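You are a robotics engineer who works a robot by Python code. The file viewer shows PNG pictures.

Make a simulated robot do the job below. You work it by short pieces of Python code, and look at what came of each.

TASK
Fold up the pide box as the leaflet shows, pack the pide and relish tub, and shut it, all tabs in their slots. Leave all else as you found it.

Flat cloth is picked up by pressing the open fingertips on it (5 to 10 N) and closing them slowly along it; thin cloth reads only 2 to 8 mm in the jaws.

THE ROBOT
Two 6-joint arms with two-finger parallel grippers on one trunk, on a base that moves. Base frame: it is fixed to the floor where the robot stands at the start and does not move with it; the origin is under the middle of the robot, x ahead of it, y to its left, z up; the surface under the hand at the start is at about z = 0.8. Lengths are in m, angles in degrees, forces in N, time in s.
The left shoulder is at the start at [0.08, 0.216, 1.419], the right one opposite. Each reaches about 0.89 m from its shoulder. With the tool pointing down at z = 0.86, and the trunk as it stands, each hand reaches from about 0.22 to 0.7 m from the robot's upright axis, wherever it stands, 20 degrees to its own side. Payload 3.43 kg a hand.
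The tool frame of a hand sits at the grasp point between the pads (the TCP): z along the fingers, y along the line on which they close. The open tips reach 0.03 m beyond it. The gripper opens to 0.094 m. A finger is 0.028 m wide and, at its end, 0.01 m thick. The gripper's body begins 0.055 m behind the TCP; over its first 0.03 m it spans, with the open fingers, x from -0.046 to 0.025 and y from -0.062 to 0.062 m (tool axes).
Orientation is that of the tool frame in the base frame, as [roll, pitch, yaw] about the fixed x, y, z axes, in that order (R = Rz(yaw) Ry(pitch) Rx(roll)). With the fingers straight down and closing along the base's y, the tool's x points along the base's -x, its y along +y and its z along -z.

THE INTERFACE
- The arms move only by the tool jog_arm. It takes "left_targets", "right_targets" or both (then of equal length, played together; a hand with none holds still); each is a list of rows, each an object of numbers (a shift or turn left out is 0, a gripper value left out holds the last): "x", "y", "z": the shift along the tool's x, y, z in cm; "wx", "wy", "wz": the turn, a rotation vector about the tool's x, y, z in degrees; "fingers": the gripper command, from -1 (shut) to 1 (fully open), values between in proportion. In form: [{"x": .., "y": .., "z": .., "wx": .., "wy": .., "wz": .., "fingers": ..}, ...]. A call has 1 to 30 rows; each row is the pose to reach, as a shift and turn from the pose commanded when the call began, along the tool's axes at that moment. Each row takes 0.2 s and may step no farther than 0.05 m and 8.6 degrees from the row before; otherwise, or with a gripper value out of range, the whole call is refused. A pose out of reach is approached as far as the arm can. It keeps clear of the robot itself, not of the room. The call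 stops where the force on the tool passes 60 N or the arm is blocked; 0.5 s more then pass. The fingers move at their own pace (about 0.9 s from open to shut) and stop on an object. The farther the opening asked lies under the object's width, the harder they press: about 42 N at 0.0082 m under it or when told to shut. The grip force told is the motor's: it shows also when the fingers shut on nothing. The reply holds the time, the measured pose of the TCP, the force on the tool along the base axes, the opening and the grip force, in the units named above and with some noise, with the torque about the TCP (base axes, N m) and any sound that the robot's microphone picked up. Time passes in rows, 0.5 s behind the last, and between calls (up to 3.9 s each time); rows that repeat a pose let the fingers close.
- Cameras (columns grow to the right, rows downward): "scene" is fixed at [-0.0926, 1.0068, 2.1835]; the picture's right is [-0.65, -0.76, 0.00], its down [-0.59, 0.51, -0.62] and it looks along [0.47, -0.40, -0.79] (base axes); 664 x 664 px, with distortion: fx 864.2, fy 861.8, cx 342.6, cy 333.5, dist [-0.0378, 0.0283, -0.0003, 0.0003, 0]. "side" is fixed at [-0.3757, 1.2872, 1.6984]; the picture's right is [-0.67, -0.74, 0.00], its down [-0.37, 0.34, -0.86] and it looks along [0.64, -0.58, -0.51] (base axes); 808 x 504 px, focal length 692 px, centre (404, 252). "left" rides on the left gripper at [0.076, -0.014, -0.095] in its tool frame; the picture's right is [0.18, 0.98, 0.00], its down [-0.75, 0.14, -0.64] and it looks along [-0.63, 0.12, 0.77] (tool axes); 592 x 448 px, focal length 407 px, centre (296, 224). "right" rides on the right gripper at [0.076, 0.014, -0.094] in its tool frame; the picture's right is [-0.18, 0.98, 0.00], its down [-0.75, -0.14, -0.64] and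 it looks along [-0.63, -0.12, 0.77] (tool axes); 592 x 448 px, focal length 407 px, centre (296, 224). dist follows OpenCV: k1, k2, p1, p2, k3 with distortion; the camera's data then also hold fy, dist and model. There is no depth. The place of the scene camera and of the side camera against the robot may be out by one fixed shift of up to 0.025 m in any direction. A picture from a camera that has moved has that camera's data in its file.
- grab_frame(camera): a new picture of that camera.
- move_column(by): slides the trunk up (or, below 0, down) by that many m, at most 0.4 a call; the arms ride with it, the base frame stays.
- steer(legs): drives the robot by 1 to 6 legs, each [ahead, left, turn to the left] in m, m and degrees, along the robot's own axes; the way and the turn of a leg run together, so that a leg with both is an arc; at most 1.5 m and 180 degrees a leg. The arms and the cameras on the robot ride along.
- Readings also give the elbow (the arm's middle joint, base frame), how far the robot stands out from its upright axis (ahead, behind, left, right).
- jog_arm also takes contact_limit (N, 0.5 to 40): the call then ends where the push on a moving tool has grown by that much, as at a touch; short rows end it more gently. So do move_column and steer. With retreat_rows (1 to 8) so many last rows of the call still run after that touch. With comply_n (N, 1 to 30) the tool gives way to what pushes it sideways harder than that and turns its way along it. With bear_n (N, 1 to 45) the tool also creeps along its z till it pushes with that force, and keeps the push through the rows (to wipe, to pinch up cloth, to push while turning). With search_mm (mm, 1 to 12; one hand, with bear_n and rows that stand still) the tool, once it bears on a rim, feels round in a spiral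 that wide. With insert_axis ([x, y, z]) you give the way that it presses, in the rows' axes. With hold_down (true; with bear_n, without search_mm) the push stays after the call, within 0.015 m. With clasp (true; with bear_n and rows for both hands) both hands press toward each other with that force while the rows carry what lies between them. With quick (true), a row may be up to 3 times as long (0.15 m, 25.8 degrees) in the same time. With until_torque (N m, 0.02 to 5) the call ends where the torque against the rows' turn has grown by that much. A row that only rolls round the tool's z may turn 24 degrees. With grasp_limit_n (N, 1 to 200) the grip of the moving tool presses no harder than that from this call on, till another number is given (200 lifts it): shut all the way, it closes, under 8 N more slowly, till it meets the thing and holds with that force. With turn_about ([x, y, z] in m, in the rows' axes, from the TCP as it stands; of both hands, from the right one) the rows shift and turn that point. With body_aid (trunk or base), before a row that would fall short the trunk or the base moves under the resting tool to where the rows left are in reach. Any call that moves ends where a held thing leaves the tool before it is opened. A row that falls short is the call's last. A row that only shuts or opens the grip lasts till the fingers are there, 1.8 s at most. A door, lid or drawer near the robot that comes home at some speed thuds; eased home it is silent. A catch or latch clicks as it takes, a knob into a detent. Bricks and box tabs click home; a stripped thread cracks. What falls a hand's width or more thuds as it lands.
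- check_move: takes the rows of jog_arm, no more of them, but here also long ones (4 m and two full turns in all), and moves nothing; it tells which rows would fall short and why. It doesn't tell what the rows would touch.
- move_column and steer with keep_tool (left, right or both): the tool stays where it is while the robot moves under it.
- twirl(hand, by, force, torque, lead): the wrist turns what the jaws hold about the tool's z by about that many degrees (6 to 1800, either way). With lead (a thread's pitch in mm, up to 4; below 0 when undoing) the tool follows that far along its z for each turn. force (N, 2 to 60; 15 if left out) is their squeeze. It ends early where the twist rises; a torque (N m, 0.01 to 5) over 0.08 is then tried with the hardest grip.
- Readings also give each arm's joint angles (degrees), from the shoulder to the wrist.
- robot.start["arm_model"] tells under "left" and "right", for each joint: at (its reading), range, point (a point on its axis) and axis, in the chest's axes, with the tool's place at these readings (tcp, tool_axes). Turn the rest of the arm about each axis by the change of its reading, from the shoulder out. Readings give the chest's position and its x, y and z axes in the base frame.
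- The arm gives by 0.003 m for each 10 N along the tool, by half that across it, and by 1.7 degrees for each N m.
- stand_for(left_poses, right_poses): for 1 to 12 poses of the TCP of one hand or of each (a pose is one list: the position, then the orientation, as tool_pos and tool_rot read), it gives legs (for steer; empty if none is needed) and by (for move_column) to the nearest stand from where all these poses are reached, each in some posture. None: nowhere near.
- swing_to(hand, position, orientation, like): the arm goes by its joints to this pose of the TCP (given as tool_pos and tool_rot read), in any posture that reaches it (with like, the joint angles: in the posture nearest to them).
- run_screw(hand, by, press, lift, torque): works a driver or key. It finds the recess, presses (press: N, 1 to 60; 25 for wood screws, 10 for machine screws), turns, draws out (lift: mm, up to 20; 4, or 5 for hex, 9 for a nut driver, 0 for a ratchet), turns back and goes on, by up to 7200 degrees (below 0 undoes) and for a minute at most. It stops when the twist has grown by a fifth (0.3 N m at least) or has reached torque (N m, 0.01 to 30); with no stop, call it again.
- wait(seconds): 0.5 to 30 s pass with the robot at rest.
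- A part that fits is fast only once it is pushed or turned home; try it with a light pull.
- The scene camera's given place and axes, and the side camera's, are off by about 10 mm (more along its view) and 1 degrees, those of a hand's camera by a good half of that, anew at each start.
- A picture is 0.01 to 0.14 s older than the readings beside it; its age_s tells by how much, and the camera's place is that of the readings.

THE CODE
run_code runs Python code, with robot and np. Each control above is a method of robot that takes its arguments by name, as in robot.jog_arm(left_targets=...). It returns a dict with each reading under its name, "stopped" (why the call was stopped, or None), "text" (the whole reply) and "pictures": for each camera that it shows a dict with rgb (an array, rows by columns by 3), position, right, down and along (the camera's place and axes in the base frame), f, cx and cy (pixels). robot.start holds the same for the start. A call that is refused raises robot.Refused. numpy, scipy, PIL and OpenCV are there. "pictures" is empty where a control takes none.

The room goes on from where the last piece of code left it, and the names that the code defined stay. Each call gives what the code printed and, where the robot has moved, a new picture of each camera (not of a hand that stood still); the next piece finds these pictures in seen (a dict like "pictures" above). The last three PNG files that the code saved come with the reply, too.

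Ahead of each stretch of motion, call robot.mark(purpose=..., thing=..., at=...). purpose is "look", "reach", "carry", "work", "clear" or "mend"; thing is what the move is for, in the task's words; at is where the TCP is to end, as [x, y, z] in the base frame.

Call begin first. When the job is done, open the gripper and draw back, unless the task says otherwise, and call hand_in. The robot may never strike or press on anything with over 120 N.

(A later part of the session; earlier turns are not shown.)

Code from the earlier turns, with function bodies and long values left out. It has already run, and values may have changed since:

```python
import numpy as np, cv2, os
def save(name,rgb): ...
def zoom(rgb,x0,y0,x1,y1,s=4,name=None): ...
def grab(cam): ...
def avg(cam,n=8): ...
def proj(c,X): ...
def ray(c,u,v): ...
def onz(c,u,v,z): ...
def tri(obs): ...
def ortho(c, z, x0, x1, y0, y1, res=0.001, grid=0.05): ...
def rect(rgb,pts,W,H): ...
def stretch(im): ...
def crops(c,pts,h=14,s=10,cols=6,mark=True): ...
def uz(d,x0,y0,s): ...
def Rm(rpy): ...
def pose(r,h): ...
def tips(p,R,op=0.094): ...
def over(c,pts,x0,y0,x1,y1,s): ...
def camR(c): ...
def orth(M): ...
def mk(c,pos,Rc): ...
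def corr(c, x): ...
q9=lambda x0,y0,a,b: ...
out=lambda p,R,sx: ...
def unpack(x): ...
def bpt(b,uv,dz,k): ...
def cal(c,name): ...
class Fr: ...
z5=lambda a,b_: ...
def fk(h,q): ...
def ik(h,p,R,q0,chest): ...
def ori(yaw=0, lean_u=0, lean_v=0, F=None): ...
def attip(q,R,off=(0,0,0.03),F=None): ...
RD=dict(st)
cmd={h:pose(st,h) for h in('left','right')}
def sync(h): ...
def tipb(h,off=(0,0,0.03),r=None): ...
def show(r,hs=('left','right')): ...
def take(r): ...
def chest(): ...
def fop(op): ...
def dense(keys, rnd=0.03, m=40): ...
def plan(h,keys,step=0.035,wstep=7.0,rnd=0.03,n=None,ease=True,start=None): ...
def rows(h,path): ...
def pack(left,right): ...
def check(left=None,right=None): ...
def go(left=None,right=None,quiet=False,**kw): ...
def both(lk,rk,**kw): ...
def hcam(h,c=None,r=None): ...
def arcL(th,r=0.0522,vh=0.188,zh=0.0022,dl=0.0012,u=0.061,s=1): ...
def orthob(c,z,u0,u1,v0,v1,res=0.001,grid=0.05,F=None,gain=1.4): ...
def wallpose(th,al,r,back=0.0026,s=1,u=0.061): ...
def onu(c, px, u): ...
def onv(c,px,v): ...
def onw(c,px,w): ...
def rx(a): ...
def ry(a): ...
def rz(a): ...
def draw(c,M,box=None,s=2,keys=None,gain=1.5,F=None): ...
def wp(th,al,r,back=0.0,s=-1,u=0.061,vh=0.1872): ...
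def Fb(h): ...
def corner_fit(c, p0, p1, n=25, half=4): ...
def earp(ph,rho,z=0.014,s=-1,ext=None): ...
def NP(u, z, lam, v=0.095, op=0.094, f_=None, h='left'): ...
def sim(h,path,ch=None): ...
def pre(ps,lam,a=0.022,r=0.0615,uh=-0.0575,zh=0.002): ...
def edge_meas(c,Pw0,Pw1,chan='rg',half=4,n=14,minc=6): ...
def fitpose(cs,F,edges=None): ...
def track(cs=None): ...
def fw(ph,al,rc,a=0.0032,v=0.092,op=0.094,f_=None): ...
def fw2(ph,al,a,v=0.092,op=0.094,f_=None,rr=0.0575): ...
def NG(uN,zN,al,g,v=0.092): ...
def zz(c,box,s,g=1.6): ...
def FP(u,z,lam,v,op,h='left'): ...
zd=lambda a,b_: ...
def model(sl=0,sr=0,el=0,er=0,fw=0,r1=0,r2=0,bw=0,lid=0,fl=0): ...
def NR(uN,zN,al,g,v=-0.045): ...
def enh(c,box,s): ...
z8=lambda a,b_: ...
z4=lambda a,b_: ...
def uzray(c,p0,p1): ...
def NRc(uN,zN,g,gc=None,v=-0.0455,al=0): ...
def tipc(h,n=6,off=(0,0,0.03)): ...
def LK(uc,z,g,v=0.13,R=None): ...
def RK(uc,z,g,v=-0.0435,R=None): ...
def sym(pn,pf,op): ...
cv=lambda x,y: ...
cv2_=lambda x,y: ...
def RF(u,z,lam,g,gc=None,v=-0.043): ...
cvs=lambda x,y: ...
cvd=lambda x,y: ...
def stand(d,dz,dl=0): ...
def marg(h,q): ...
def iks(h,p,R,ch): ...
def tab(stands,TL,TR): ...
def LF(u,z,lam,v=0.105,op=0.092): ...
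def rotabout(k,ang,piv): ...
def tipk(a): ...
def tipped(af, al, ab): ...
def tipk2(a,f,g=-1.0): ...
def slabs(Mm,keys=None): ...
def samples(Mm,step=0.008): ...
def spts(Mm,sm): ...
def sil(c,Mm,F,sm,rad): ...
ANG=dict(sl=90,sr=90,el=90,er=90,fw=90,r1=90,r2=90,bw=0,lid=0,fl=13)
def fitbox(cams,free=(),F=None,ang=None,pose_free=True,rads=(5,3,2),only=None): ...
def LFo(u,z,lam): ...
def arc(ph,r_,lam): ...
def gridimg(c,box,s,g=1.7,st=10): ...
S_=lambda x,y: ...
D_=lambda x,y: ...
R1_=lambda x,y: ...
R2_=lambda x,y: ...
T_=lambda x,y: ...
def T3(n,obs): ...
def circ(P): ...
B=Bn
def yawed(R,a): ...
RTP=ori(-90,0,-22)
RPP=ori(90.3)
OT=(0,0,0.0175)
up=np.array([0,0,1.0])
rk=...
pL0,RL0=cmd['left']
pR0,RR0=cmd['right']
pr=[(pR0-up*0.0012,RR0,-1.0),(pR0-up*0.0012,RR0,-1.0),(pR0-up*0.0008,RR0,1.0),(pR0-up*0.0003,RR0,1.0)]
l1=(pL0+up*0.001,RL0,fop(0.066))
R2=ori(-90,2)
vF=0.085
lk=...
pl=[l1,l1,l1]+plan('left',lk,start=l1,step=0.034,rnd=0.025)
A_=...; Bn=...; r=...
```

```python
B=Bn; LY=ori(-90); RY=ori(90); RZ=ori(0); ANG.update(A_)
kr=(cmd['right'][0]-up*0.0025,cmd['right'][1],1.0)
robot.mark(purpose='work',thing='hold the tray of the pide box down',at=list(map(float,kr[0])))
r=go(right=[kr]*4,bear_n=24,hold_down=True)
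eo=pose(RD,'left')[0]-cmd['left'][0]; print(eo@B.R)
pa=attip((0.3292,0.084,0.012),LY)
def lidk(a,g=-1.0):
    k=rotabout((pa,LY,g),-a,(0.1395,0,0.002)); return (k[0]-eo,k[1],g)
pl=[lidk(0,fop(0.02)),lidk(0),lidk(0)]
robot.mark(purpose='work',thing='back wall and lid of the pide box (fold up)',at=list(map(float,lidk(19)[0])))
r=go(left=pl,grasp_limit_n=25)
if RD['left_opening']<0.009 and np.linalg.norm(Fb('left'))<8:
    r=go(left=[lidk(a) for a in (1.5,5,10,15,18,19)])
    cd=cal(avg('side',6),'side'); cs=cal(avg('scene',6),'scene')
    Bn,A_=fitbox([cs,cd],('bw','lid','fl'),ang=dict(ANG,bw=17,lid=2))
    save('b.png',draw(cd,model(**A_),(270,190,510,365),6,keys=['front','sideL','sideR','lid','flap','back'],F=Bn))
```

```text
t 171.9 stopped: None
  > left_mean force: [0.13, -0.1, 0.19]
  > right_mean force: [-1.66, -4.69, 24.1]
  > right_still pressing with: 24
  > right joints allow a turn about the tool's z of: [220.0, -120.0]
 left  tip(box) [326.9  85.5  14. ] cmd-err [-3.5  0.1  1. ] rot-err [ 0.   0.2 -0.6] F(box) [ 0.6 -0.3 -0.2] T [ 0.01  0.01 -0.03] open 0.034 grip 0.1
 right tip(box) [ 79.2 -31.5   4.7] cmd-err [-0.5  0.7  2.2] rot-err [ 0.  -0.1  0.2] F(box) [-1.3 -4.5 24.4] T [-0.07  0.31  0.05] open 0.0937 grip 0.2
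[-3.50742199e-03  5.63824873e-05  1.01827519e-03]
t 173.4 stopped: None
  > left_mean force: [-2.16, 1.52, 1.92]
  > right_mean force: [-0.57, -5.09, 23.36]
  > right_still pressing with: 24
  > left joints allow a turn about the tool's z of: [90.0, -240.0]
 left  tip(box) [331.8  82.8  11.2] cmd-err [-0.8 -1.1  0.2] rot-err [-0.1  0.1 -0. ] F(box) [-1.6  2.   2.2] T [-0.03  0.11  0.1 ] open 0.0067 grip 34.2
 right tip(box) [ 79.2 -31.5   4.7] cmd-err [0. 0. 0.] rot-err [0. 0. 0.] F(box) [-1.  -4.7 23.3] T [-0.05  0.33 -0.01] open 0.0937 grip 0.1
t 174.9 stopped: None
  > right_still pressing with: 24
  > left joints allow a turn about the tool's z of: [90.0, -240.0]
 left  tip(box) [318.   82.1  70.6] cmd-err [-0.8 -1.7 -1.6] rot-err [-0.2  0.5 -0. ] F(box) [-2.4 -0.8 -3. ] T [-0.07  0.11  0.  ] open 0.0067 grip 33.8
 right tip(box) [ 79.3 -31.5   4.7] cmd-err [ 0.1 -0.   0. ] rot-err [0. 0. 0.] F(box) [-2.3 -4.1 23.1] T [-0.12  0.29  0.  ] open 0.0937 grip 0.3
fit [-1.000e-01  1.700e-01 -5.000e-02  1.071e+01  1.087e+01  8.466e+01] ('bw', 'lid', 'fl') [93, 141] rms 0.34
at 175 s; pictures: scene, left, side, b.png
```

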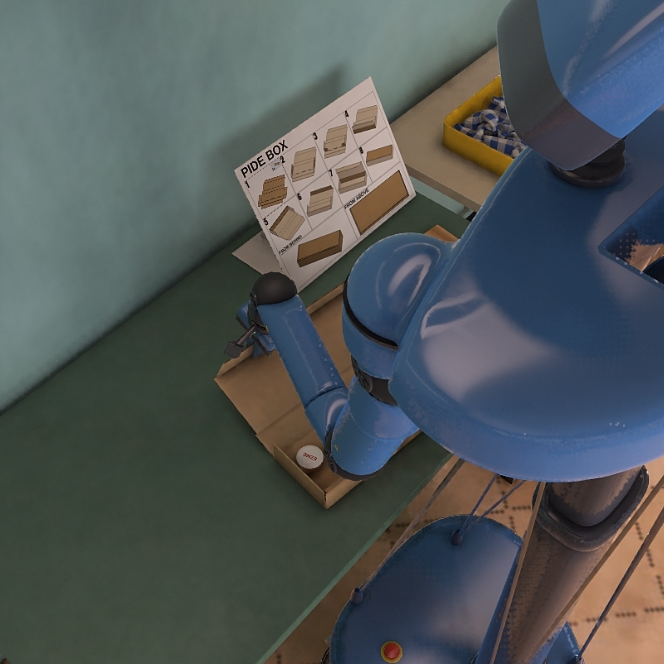

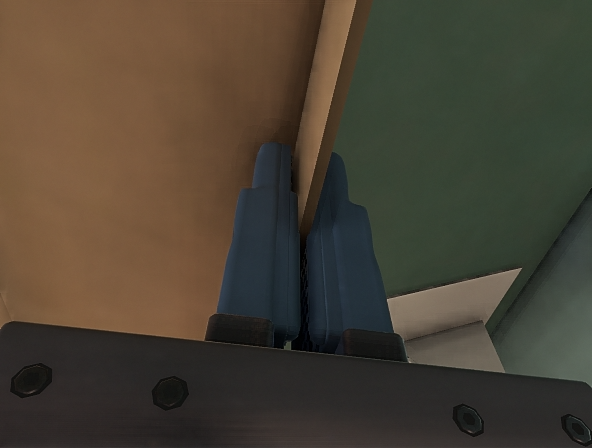

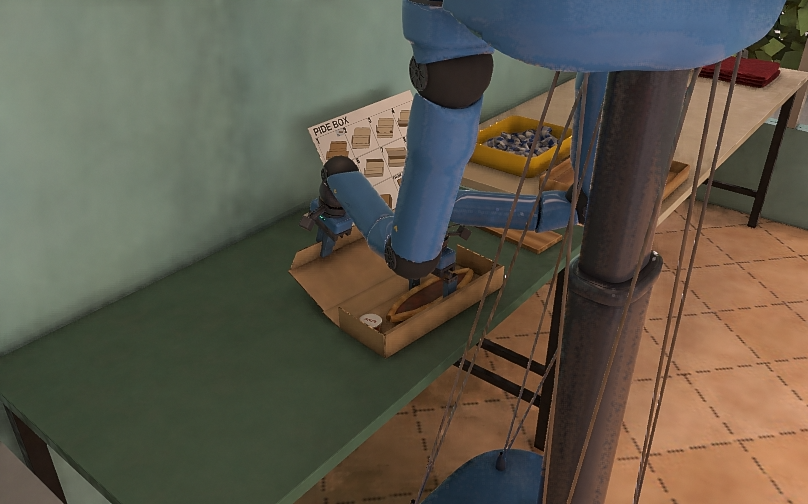

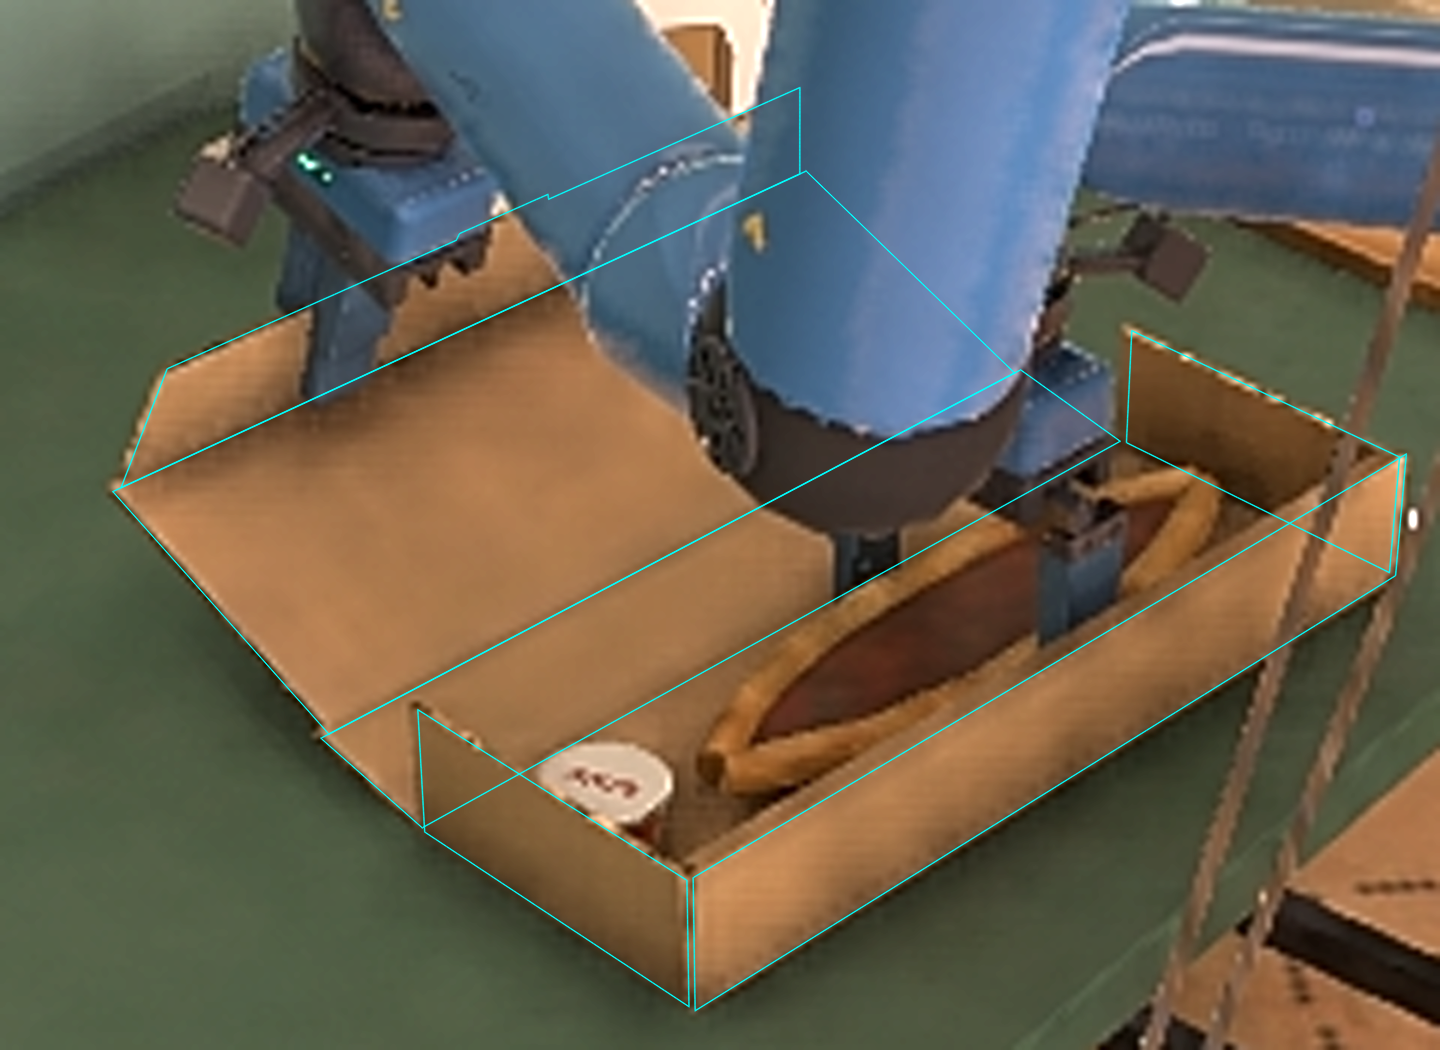

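```python
def corner(bw,ld):
    a=np.radians(bw); b_=np.radians(bw+ld)
    return np.array([0.1395+0.0567*np.cos(a)+0.1322*np.cos(b_),0,0.002+0.0567*np.sin(a)+0.1322*np.sin(b_)])
C0=corner(10.7,10.9); k0=(cmd['left'][0].copy(),cmd['left'][1].copy(),-1.0)
def pinchk(bw,ld,dl,g=-1.0):
    k=rotabout(k0,-dl,C0); return (k[0]+B.R@(corner(bw,ld)-C0),k[1],g)
pl=[pinchk(12.3,12.3,2),pinchk(15.5,15.5,7.5),pinchk(19.3,19.3,14.5),pinchk(23,23,21.5),pinchk(26.5,26.5,28),pinchk(28,28,31)]
r=check(left=pl)
if 'every row' in r['text']:
    robot.mark(purpose='work',thing='back wall and lid of the pide box (fold up)',at=list(map(float,pl[-1][0])))
    r=go(left=pl)
    cd=cal(avg('side',6),'side'); cs=cal(avg('scene',6),'scene')
    Bn,A_=fitbox([cs,cd],('bw','lid','fl'),ang=dict(ANG,bw=28,lid=28,fl=84))
    save('b.png',draw(cd,model(**A_),(270,170,510,365),6,keys=['front','sideL','sideR','lid','flap','back'],F=Bn))
```

```text
every row is in reach
t 176.6 stopped: None
  > right_still pressing with: 24
  > left joints allow a turn about the tool's z of: [110.0, -230.0]
 left  tip(box) [257.1  83.2 148.7] cmd-err [-1.6 -0.8  0.6] rot-err [0.1 0.  0.1] F(box) [ 0.5 -2.3 -3.8] T [0.23 0.08 0.3 ] open 0.0067 grip 34.0
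 right tip(box) [ 79.4 -31.1   4.7] cmd-err [0.2 0.3 0. ] rot-err [0.1 0.  0.1] F(box) [-2.5 -3.4 23.7] T [-0.08  0.29  0.03] open 0.0937 grip 0.6
fit [ 0.15  0.4  -0.11 40.38 10.47 87.32] ('bw', 'lid', 'fl') [87, 103] rms 0.36
at 177 s; pictures: scene, left, side, b.png
```

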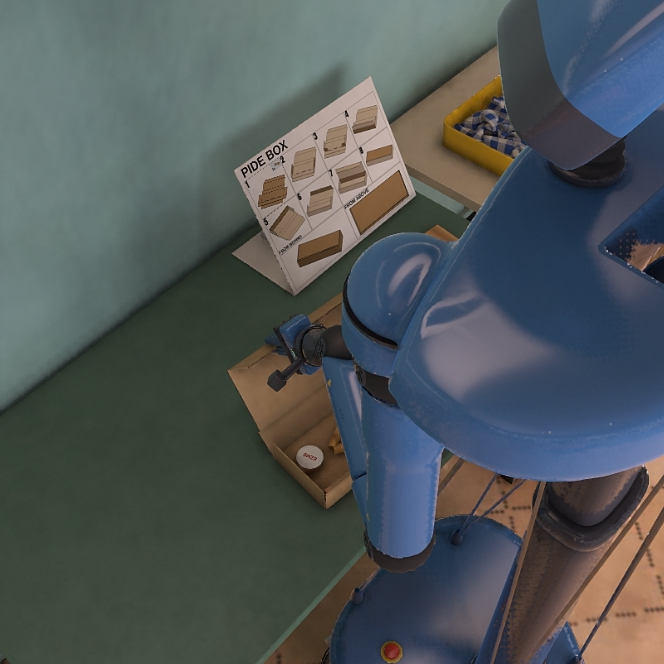

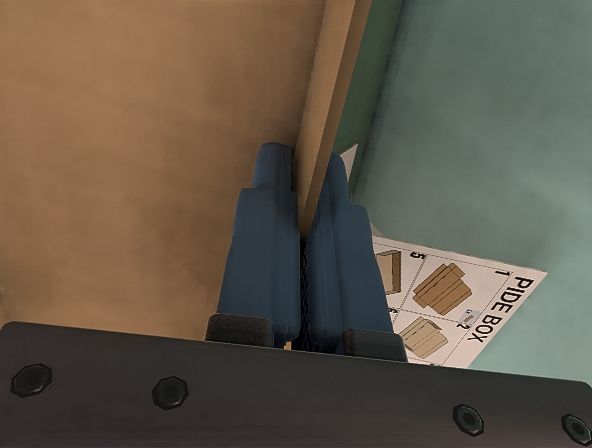

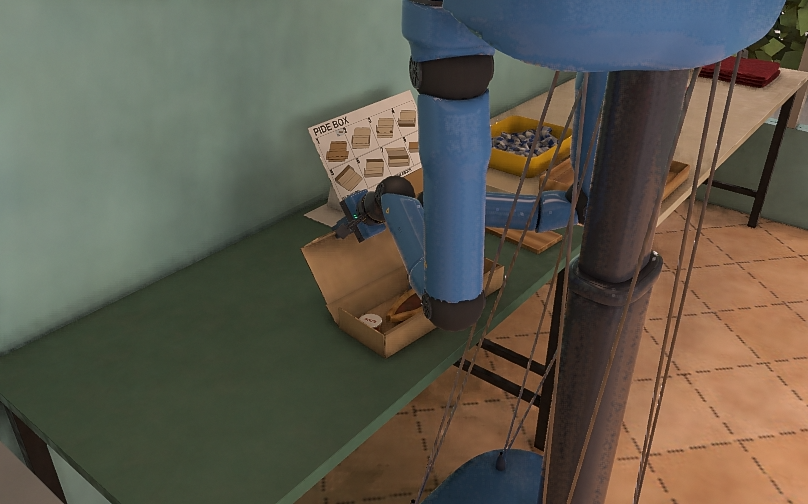

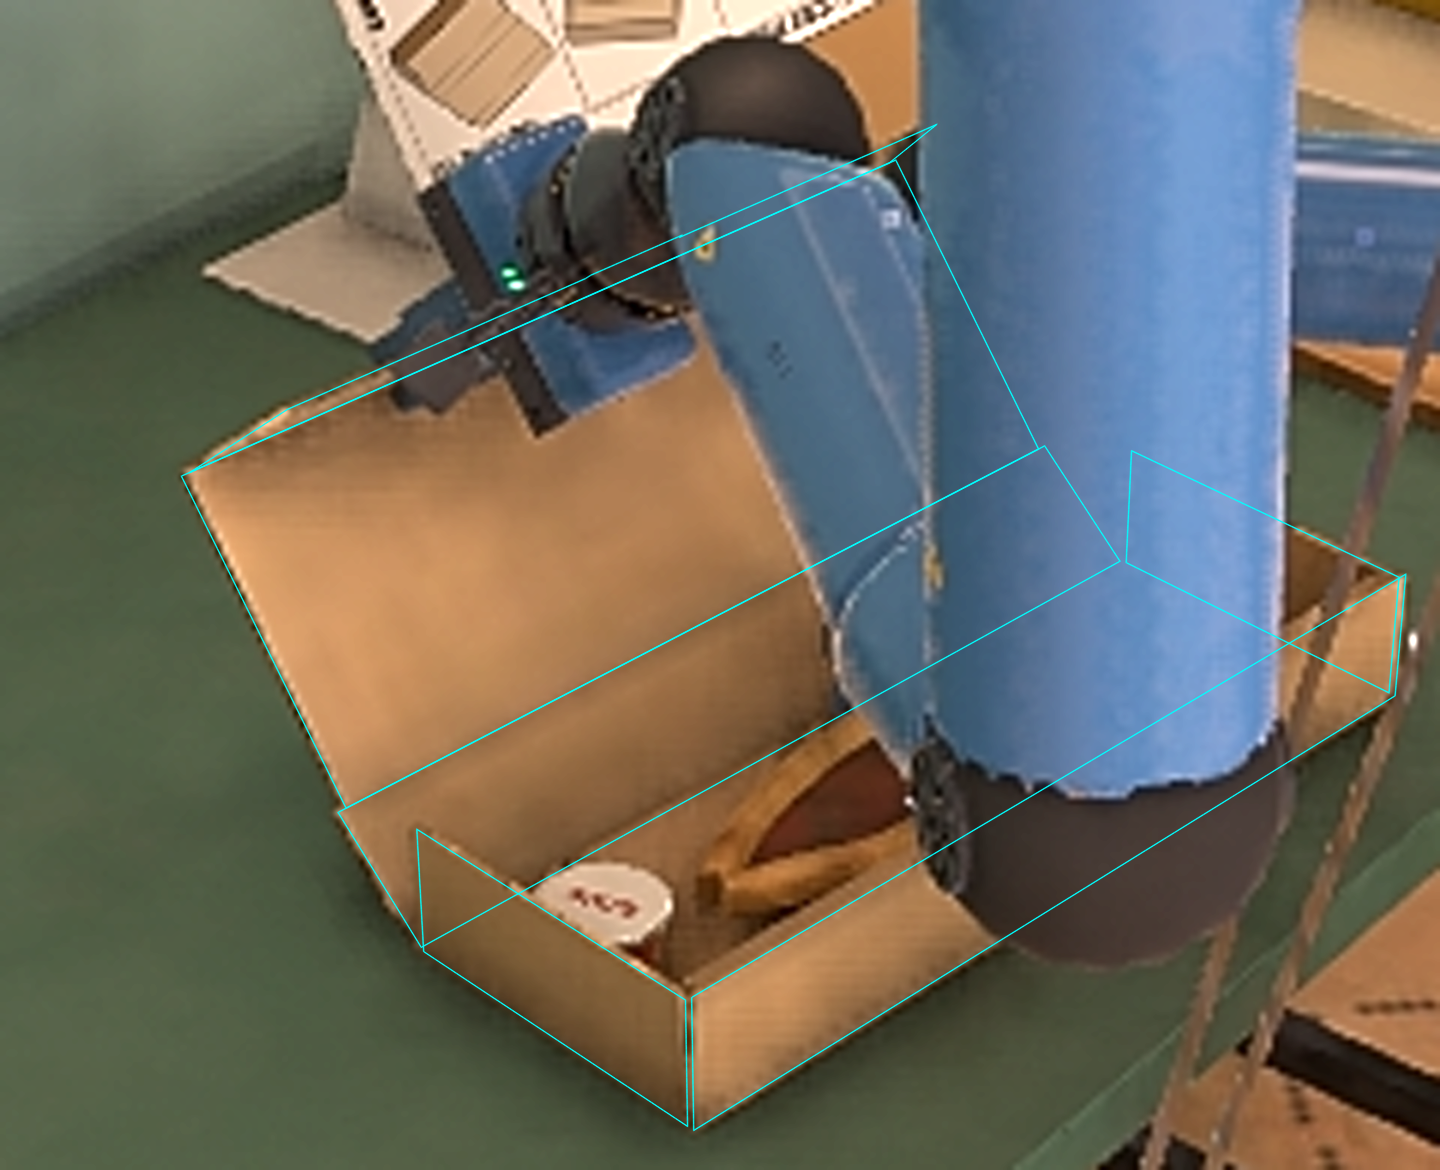

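```python
C0=corner(40.4,10.5); k0=(cmd['left'][0].copy(),cmd['left'][1].copy(),-1.0)
def pinchc(bw,ld,dl,ov,g=-1.0):
    k=pinchk(bw,ld,dl,g); a=np.radians(bw+ld); return (k[0]-ov*(B.R@[np.cos(a),0,np.sin(a)]),k[1],g)
pl=[pinchc(40,12,0.5,0.003),pinchc(39.5,15,2,0.0055),pinchc(39,19.5,4.5,0.0062),pinchc(38.5,24.5,7.5,0.006),pinchc(38,29,10,0.0055),pinchc(38,31,11,0.005)]
r=check(left=pl)
if 'every row' in r['text']:
    r=go(left=pl)
    cd=cal(avg('side',6),'side'); cs=cal(avg('scene',6),'scene')
    Bn,A_=fitbox([cs,cd],('bw','lid','fl'),ang=dict(ANG,bw=38,lid=29,fl=84))
    save('b.png',draw(cd,model(**A_),(270,170,510,365),6,keys=['front','sideL','sideR','lid','flap','back'],F=Bn))
```

```text
every row is in reach
t 178.3 stopped: None
  > right_still pressing with: 24
  > left joints allow a turn about the tool's z of: [130.0, -120.0]
 left  tip(box) [223.3  83.  167.1] cmd-err [ 1.8 -0.9  5.5] rot-err [-0.1 -1.4 -0. ] F(box) [ 6.7  0.8 10. ] T [ 0.12 -0.42  0.4 ] open 0.0068 grip 35.2
 right tip(box) [ 79.4 -31.    4.7] cmd-err [0.2 0.4 0. ] rot-err [0.1 0.  0.1] F(box) [-1.9 -4.1 23.2] T [-0.05  0.33  0.07] open 0.0937 grip 0.5
fit [ 0.3   0.33  0.   50.23 13.92 80.27] ('bw', 'lid', 'fl') [105, 101] rms 0.33
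at 178 s; pictures: scene, left, side, b.png
```

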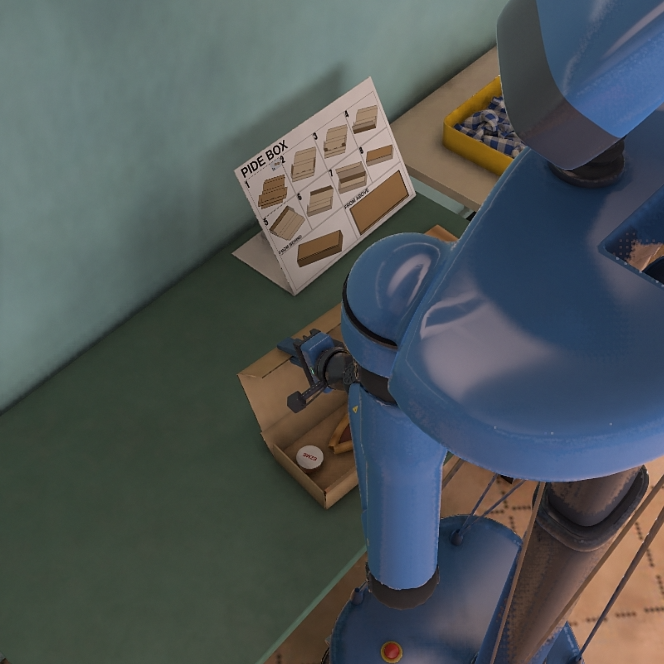

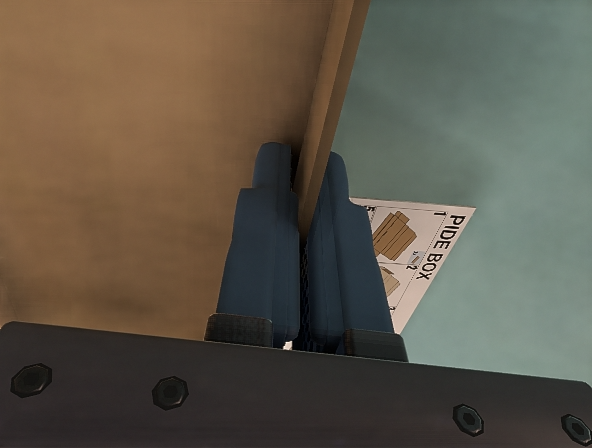

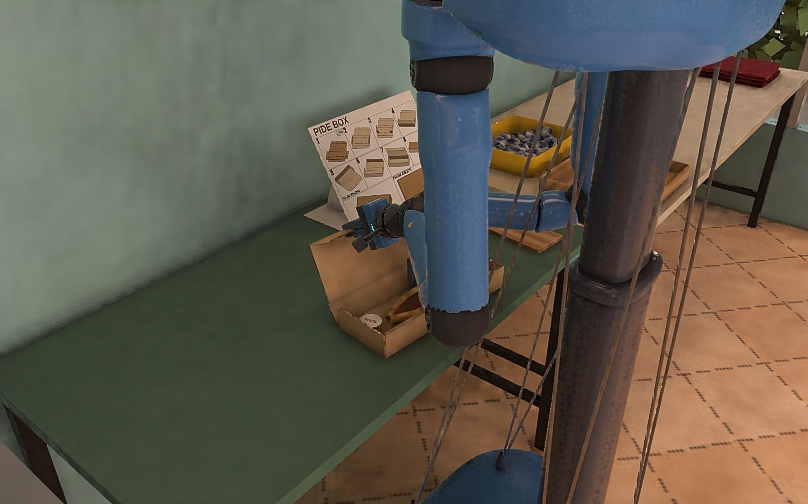

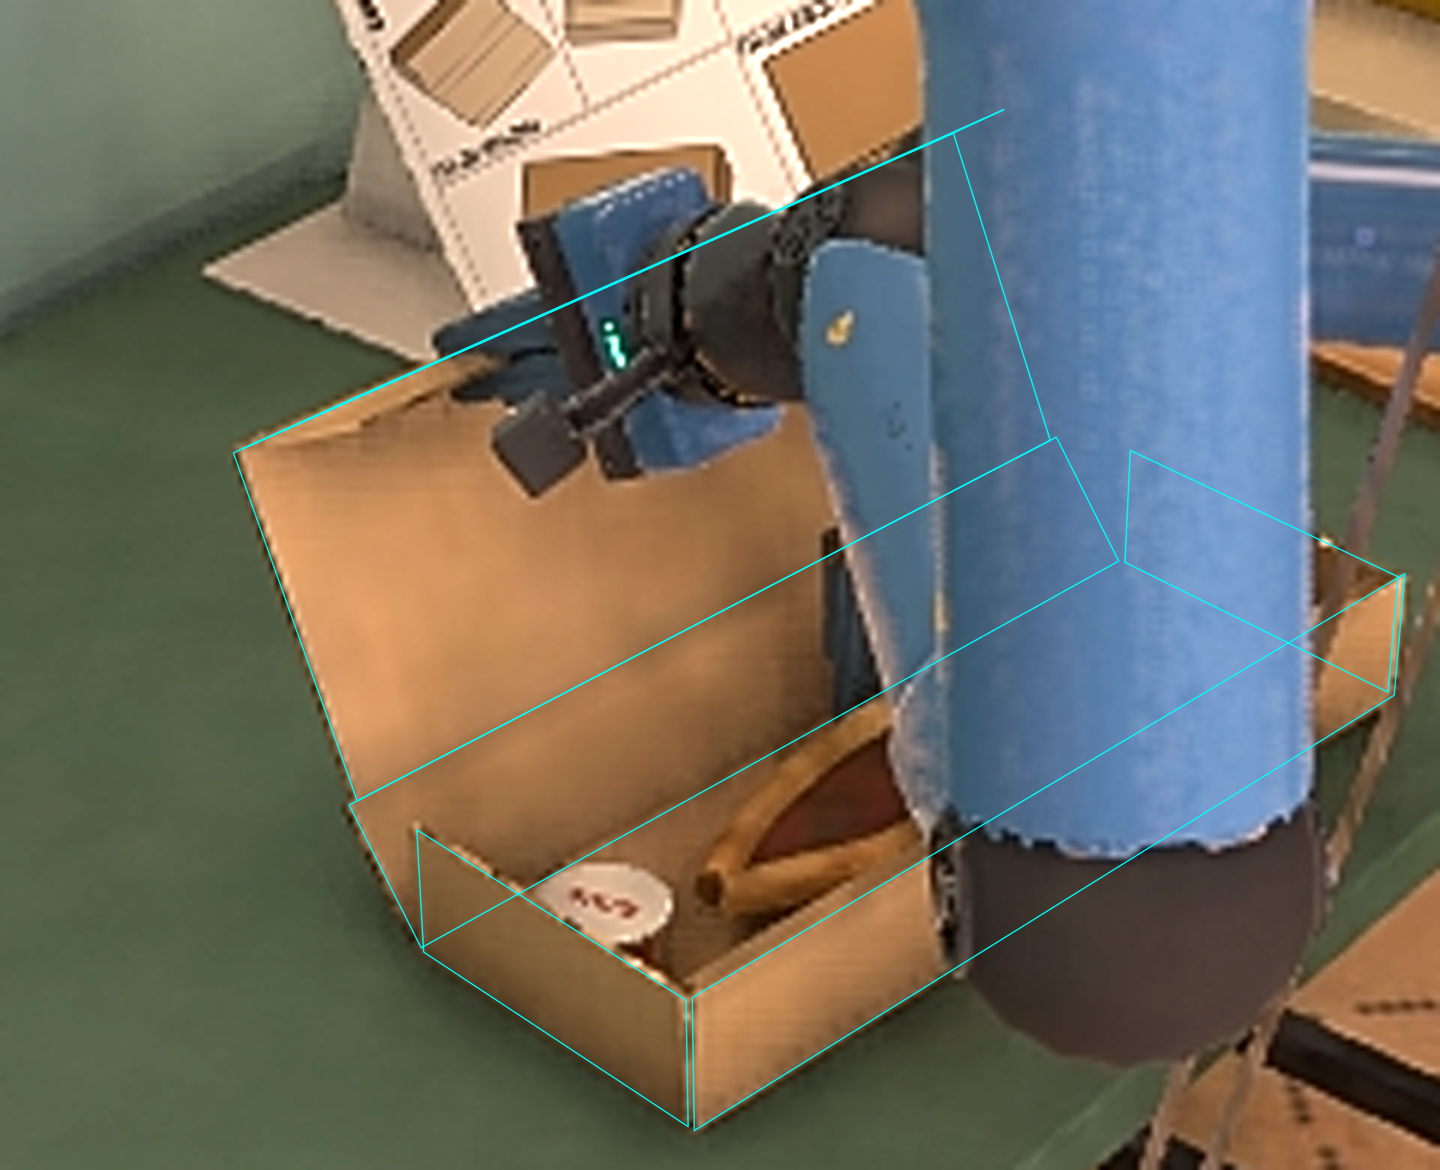

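```python
k0=(cmd['left'][0].copy(),cmd['left'][1].copy(),-1.0)
dr=B.R@np.array([np.cos(np.radians(56)),0,np.sin(np.radians(56))])
pl=[(k0[0]-dr*d,k0[1],-1.0) for d in (0.002,0.0045,0.007,0.008)]
r=check(left=pl)
if 'every row' in r['text']:
    r=go(left=pl)
    cd=cal(avg('side',6),'side'); cs=cal(avg('scene',6),'scene')
    Bn,A_=fitbox([cs,cd],('bw','lid'),ang=dict(ANG,bw=40,lid=28,fl=80),rads=(7,5,3,2))
    save('b.png',draw(cd,model(**A_),(270,170,510,365),6,keys=['front','sideL','sideR','lid','flap','back'],F=Bn))
```

```text
every row is in reach
t 179.6 stopped: None
  > right_still pressing with: 24
  > left joints allow a turn about the tool's z of: [130.0, -120.0]
 left  tip(box) [218.5  84.  161.5] cmd-err [1.5 0.  6.6] rot-err [-0.1 -1.2 -0. ] F(box) [6.  2.9 9. ] T [-0.02 -0.43  0.03] open 0.0073 grip 26.0
 right tip(box) [ 79.3 -31.1   4.7] cmd-err [0.1 0.4 0. ] rot-err [ 0.  -0.   0.1] F(box) [-1.7 -4.8 24.4] T [-0.05  0.33  0.06] open 0.0937 grip 0.1
fit [ 0.29  0.36  0.06 35.03 35.96] ('bw', 'lid') [106, 95] rms 0.31
at 180 s; pictures: scene, left, side, b.png
```

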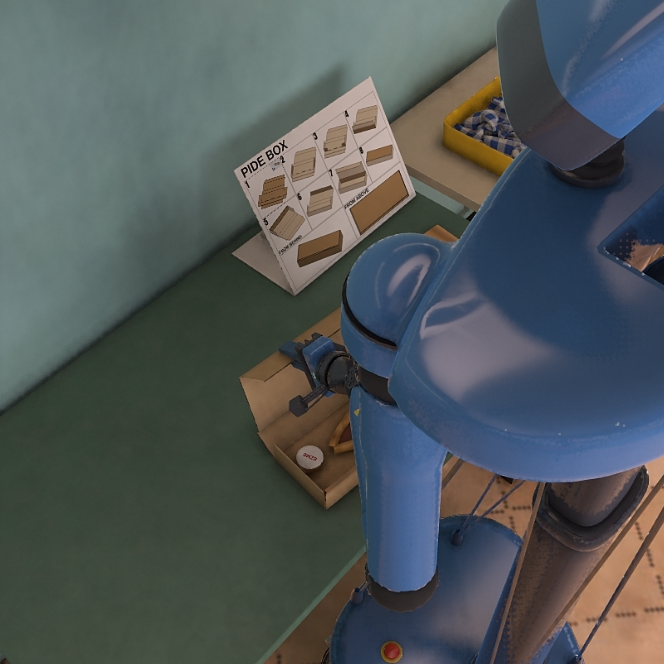

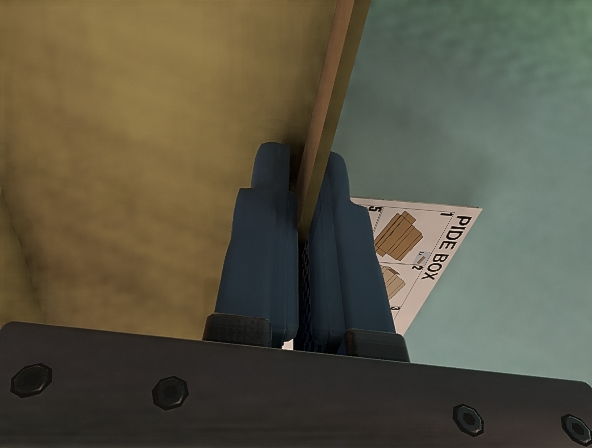

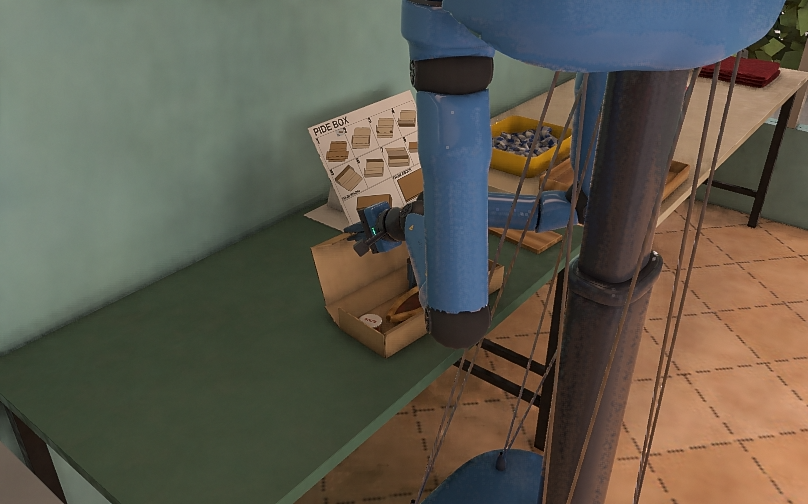

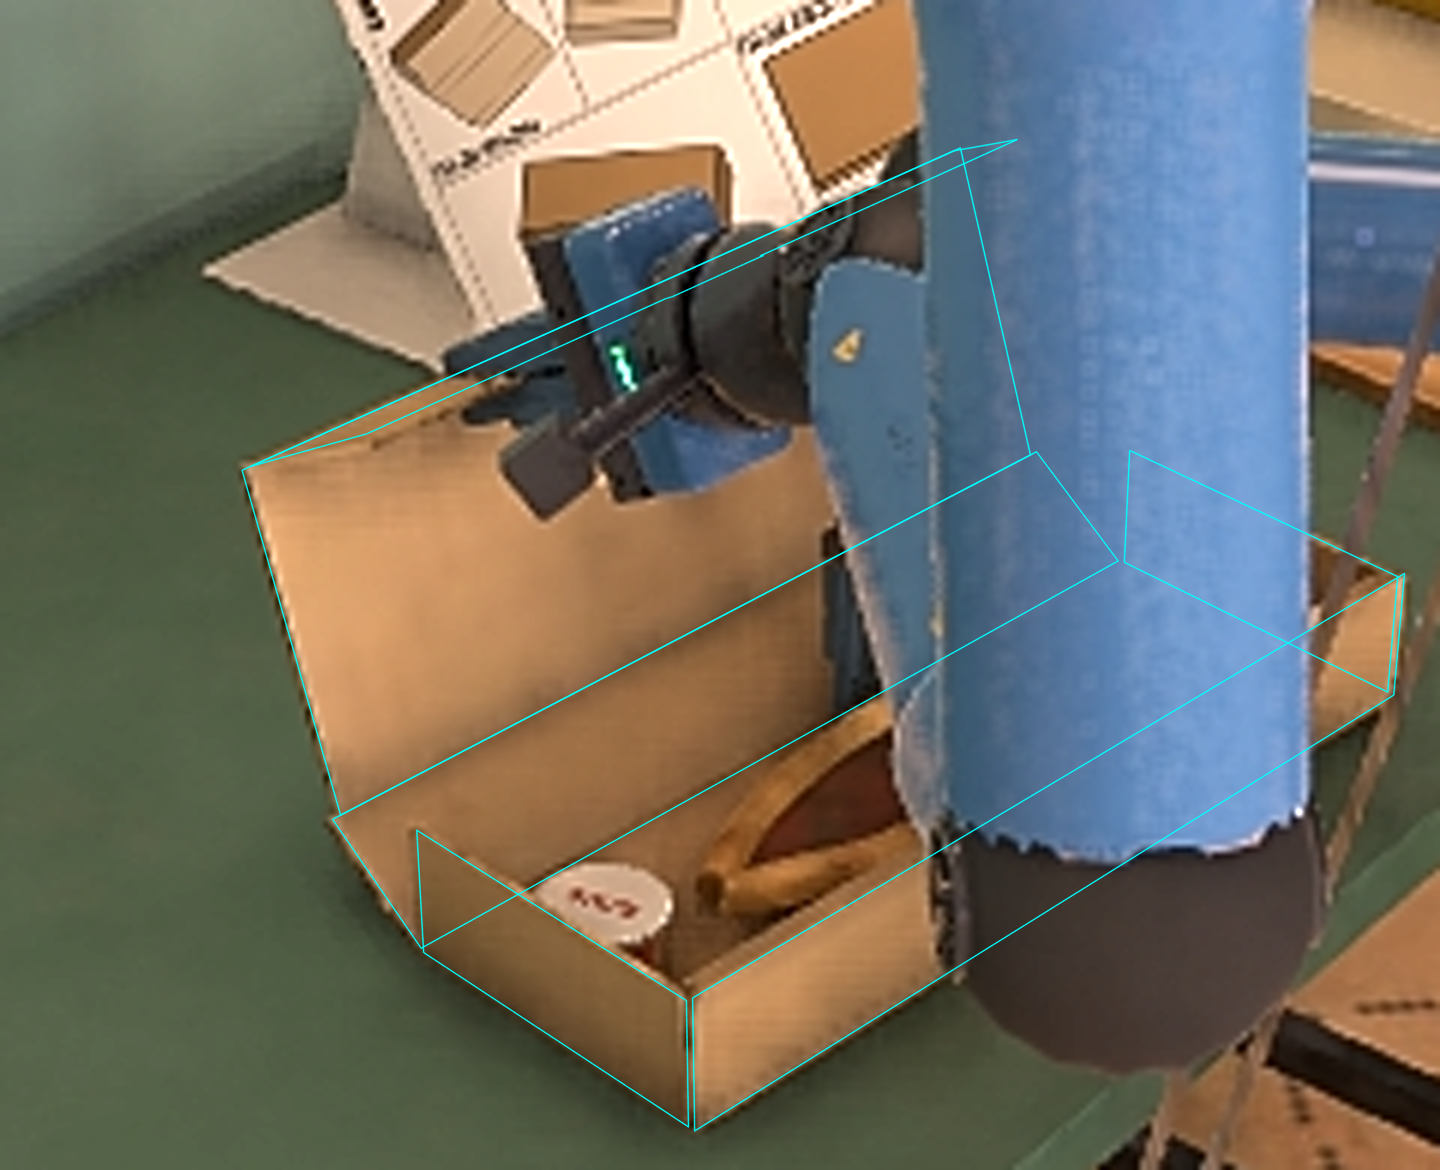

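```python
B=Bn; LY=ori(-90); RY=ori(90); RZ=ori(0); print(np.degrees(B.a))
def LP(u,z,lam,g=0.094,v=0.085):
    k=FP(u,z,lam,v,g,'left'); return (k[0],k[1],fop(g))
def holdk(bw,ld,lam,g=None):
    C=corner(bw,ld); a=np.radians(90+lam); R=ori(-90,lam)
    return (attip(C+[0.009*np.cos(a)+0.002,0.084,0.009*np.sin(a)-0.001],R),R,-1.0 if g is None else fop(g))
print(np.round(B.b(cmd['left'][0]),4),np.round(B.b(holdk(35,36,60.5)[0]),4))
h1=holdk(35.5,34,58); h1=(h1[0]-0.003*dr,h1[1],-1.0)
pl=[h1,holdk(33,29,52),holdk(29.5,24,44.5),holdk(26,19.5,38),holdk(24,17,34),holdk(23.5,16.5,33,0.02),holdk(23.5,16.5,33,0.03)]
Cn=corner(22,16); print(Cn)
pl+=plan('left',[LP(Cn[0]+0.016,Cn[2]+0.006,22,0.07),LP(Cn[0]+0.016,Cn[2]-0.013,12,0.094)],start=pl[-1],step=0.016,wstep=5,rnd=0.01)
pR,_=pose(RD,'right'); cmd['right']=(pR+B.R@np.array([0.0,0.001,-0.011]),cmd['right'][1])
hd=np.radians(RD['robot x, y, heading'][2]); DR=-0.09*np.array([np.cos(hd),np.sin(hd),0])
r0=(cmd['right'][0],cmd['right'][1],1.0)
kr=RF(0.001,0.082,20,0.03,v=-0.085)
rk=[(attip((0.079,-0.036,0.05),RY),RY,1.0),(kr[0]-DR,kr[1],kr[2])]
pr=[r0]*4+plan('right',rk,start=r0,n=len(pl)-4,rnd=0.02)
for a,b_ in zip(pl,pr):
    g=(a[2]+1)*0.047; print('F',np.round(B.b(a[0]+a[1]@[0,g/2,0.03])*1000),'N',np.round(B.b(a[0]+a[1]@[0,-g/2,0.03])*1000),'R',np.round(B.b(b_[0]+b_[1][:,2]*0.03)*1000),round((b_[2]+1)*47))
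r=check(left=pl,right=pr)
```

```text
2.783642042429918
[0.1903 0.0834 0.1689] [0.197  0.084  0.1777]
[0.29624635 0.         0.10463064]
F [225.  84. 160.] N [225.  84. 160.] R [ 79. -31.  -6.] 94
F [244.  84. 154.] N [244.  84. 154.] R [ 79. -31.  -6.] 94
F [263.  84. 142.] N [263.  84. 142.] R [ 79. -31.  -6.] 94
F [280.  84. 127.] N [280.  84. 127.] R [ 79. -31.  -6.] 94
F [288.  84. 118.] N [288.  84. 118.] R [ 79. -31.   3.] 94
F [298.  84. 122.] N [281.  84. 111.] R [ 79. -33.  21.] 94
F [302.  84. 124.] N [277.  84. 108.] R [ 79. -36.  40.] 92
F [304.  84. 122.] N [272.  84. 103.] R [ 79. -44.  53.] 82
F [308.  85. 117.] N [260.  85.  93.] R [ 78. -53.  60.] 70
F [311.  85. 111.] N [248.  85.  85.] R [ 78. -61.  65.] 58
F [312.  85. 103.] N [236.  85.  79.] R [ 77. -69.  70.] 46
F [312.  85.  95.] N [224.  85.  74.] R [ 77. -77.  75.] 34
F [312.  85.  92.] N [220.  85.  72.] R [ 77. -80.  77.] 30
every row is in reach
at 180 s; pictures: scene, side
```

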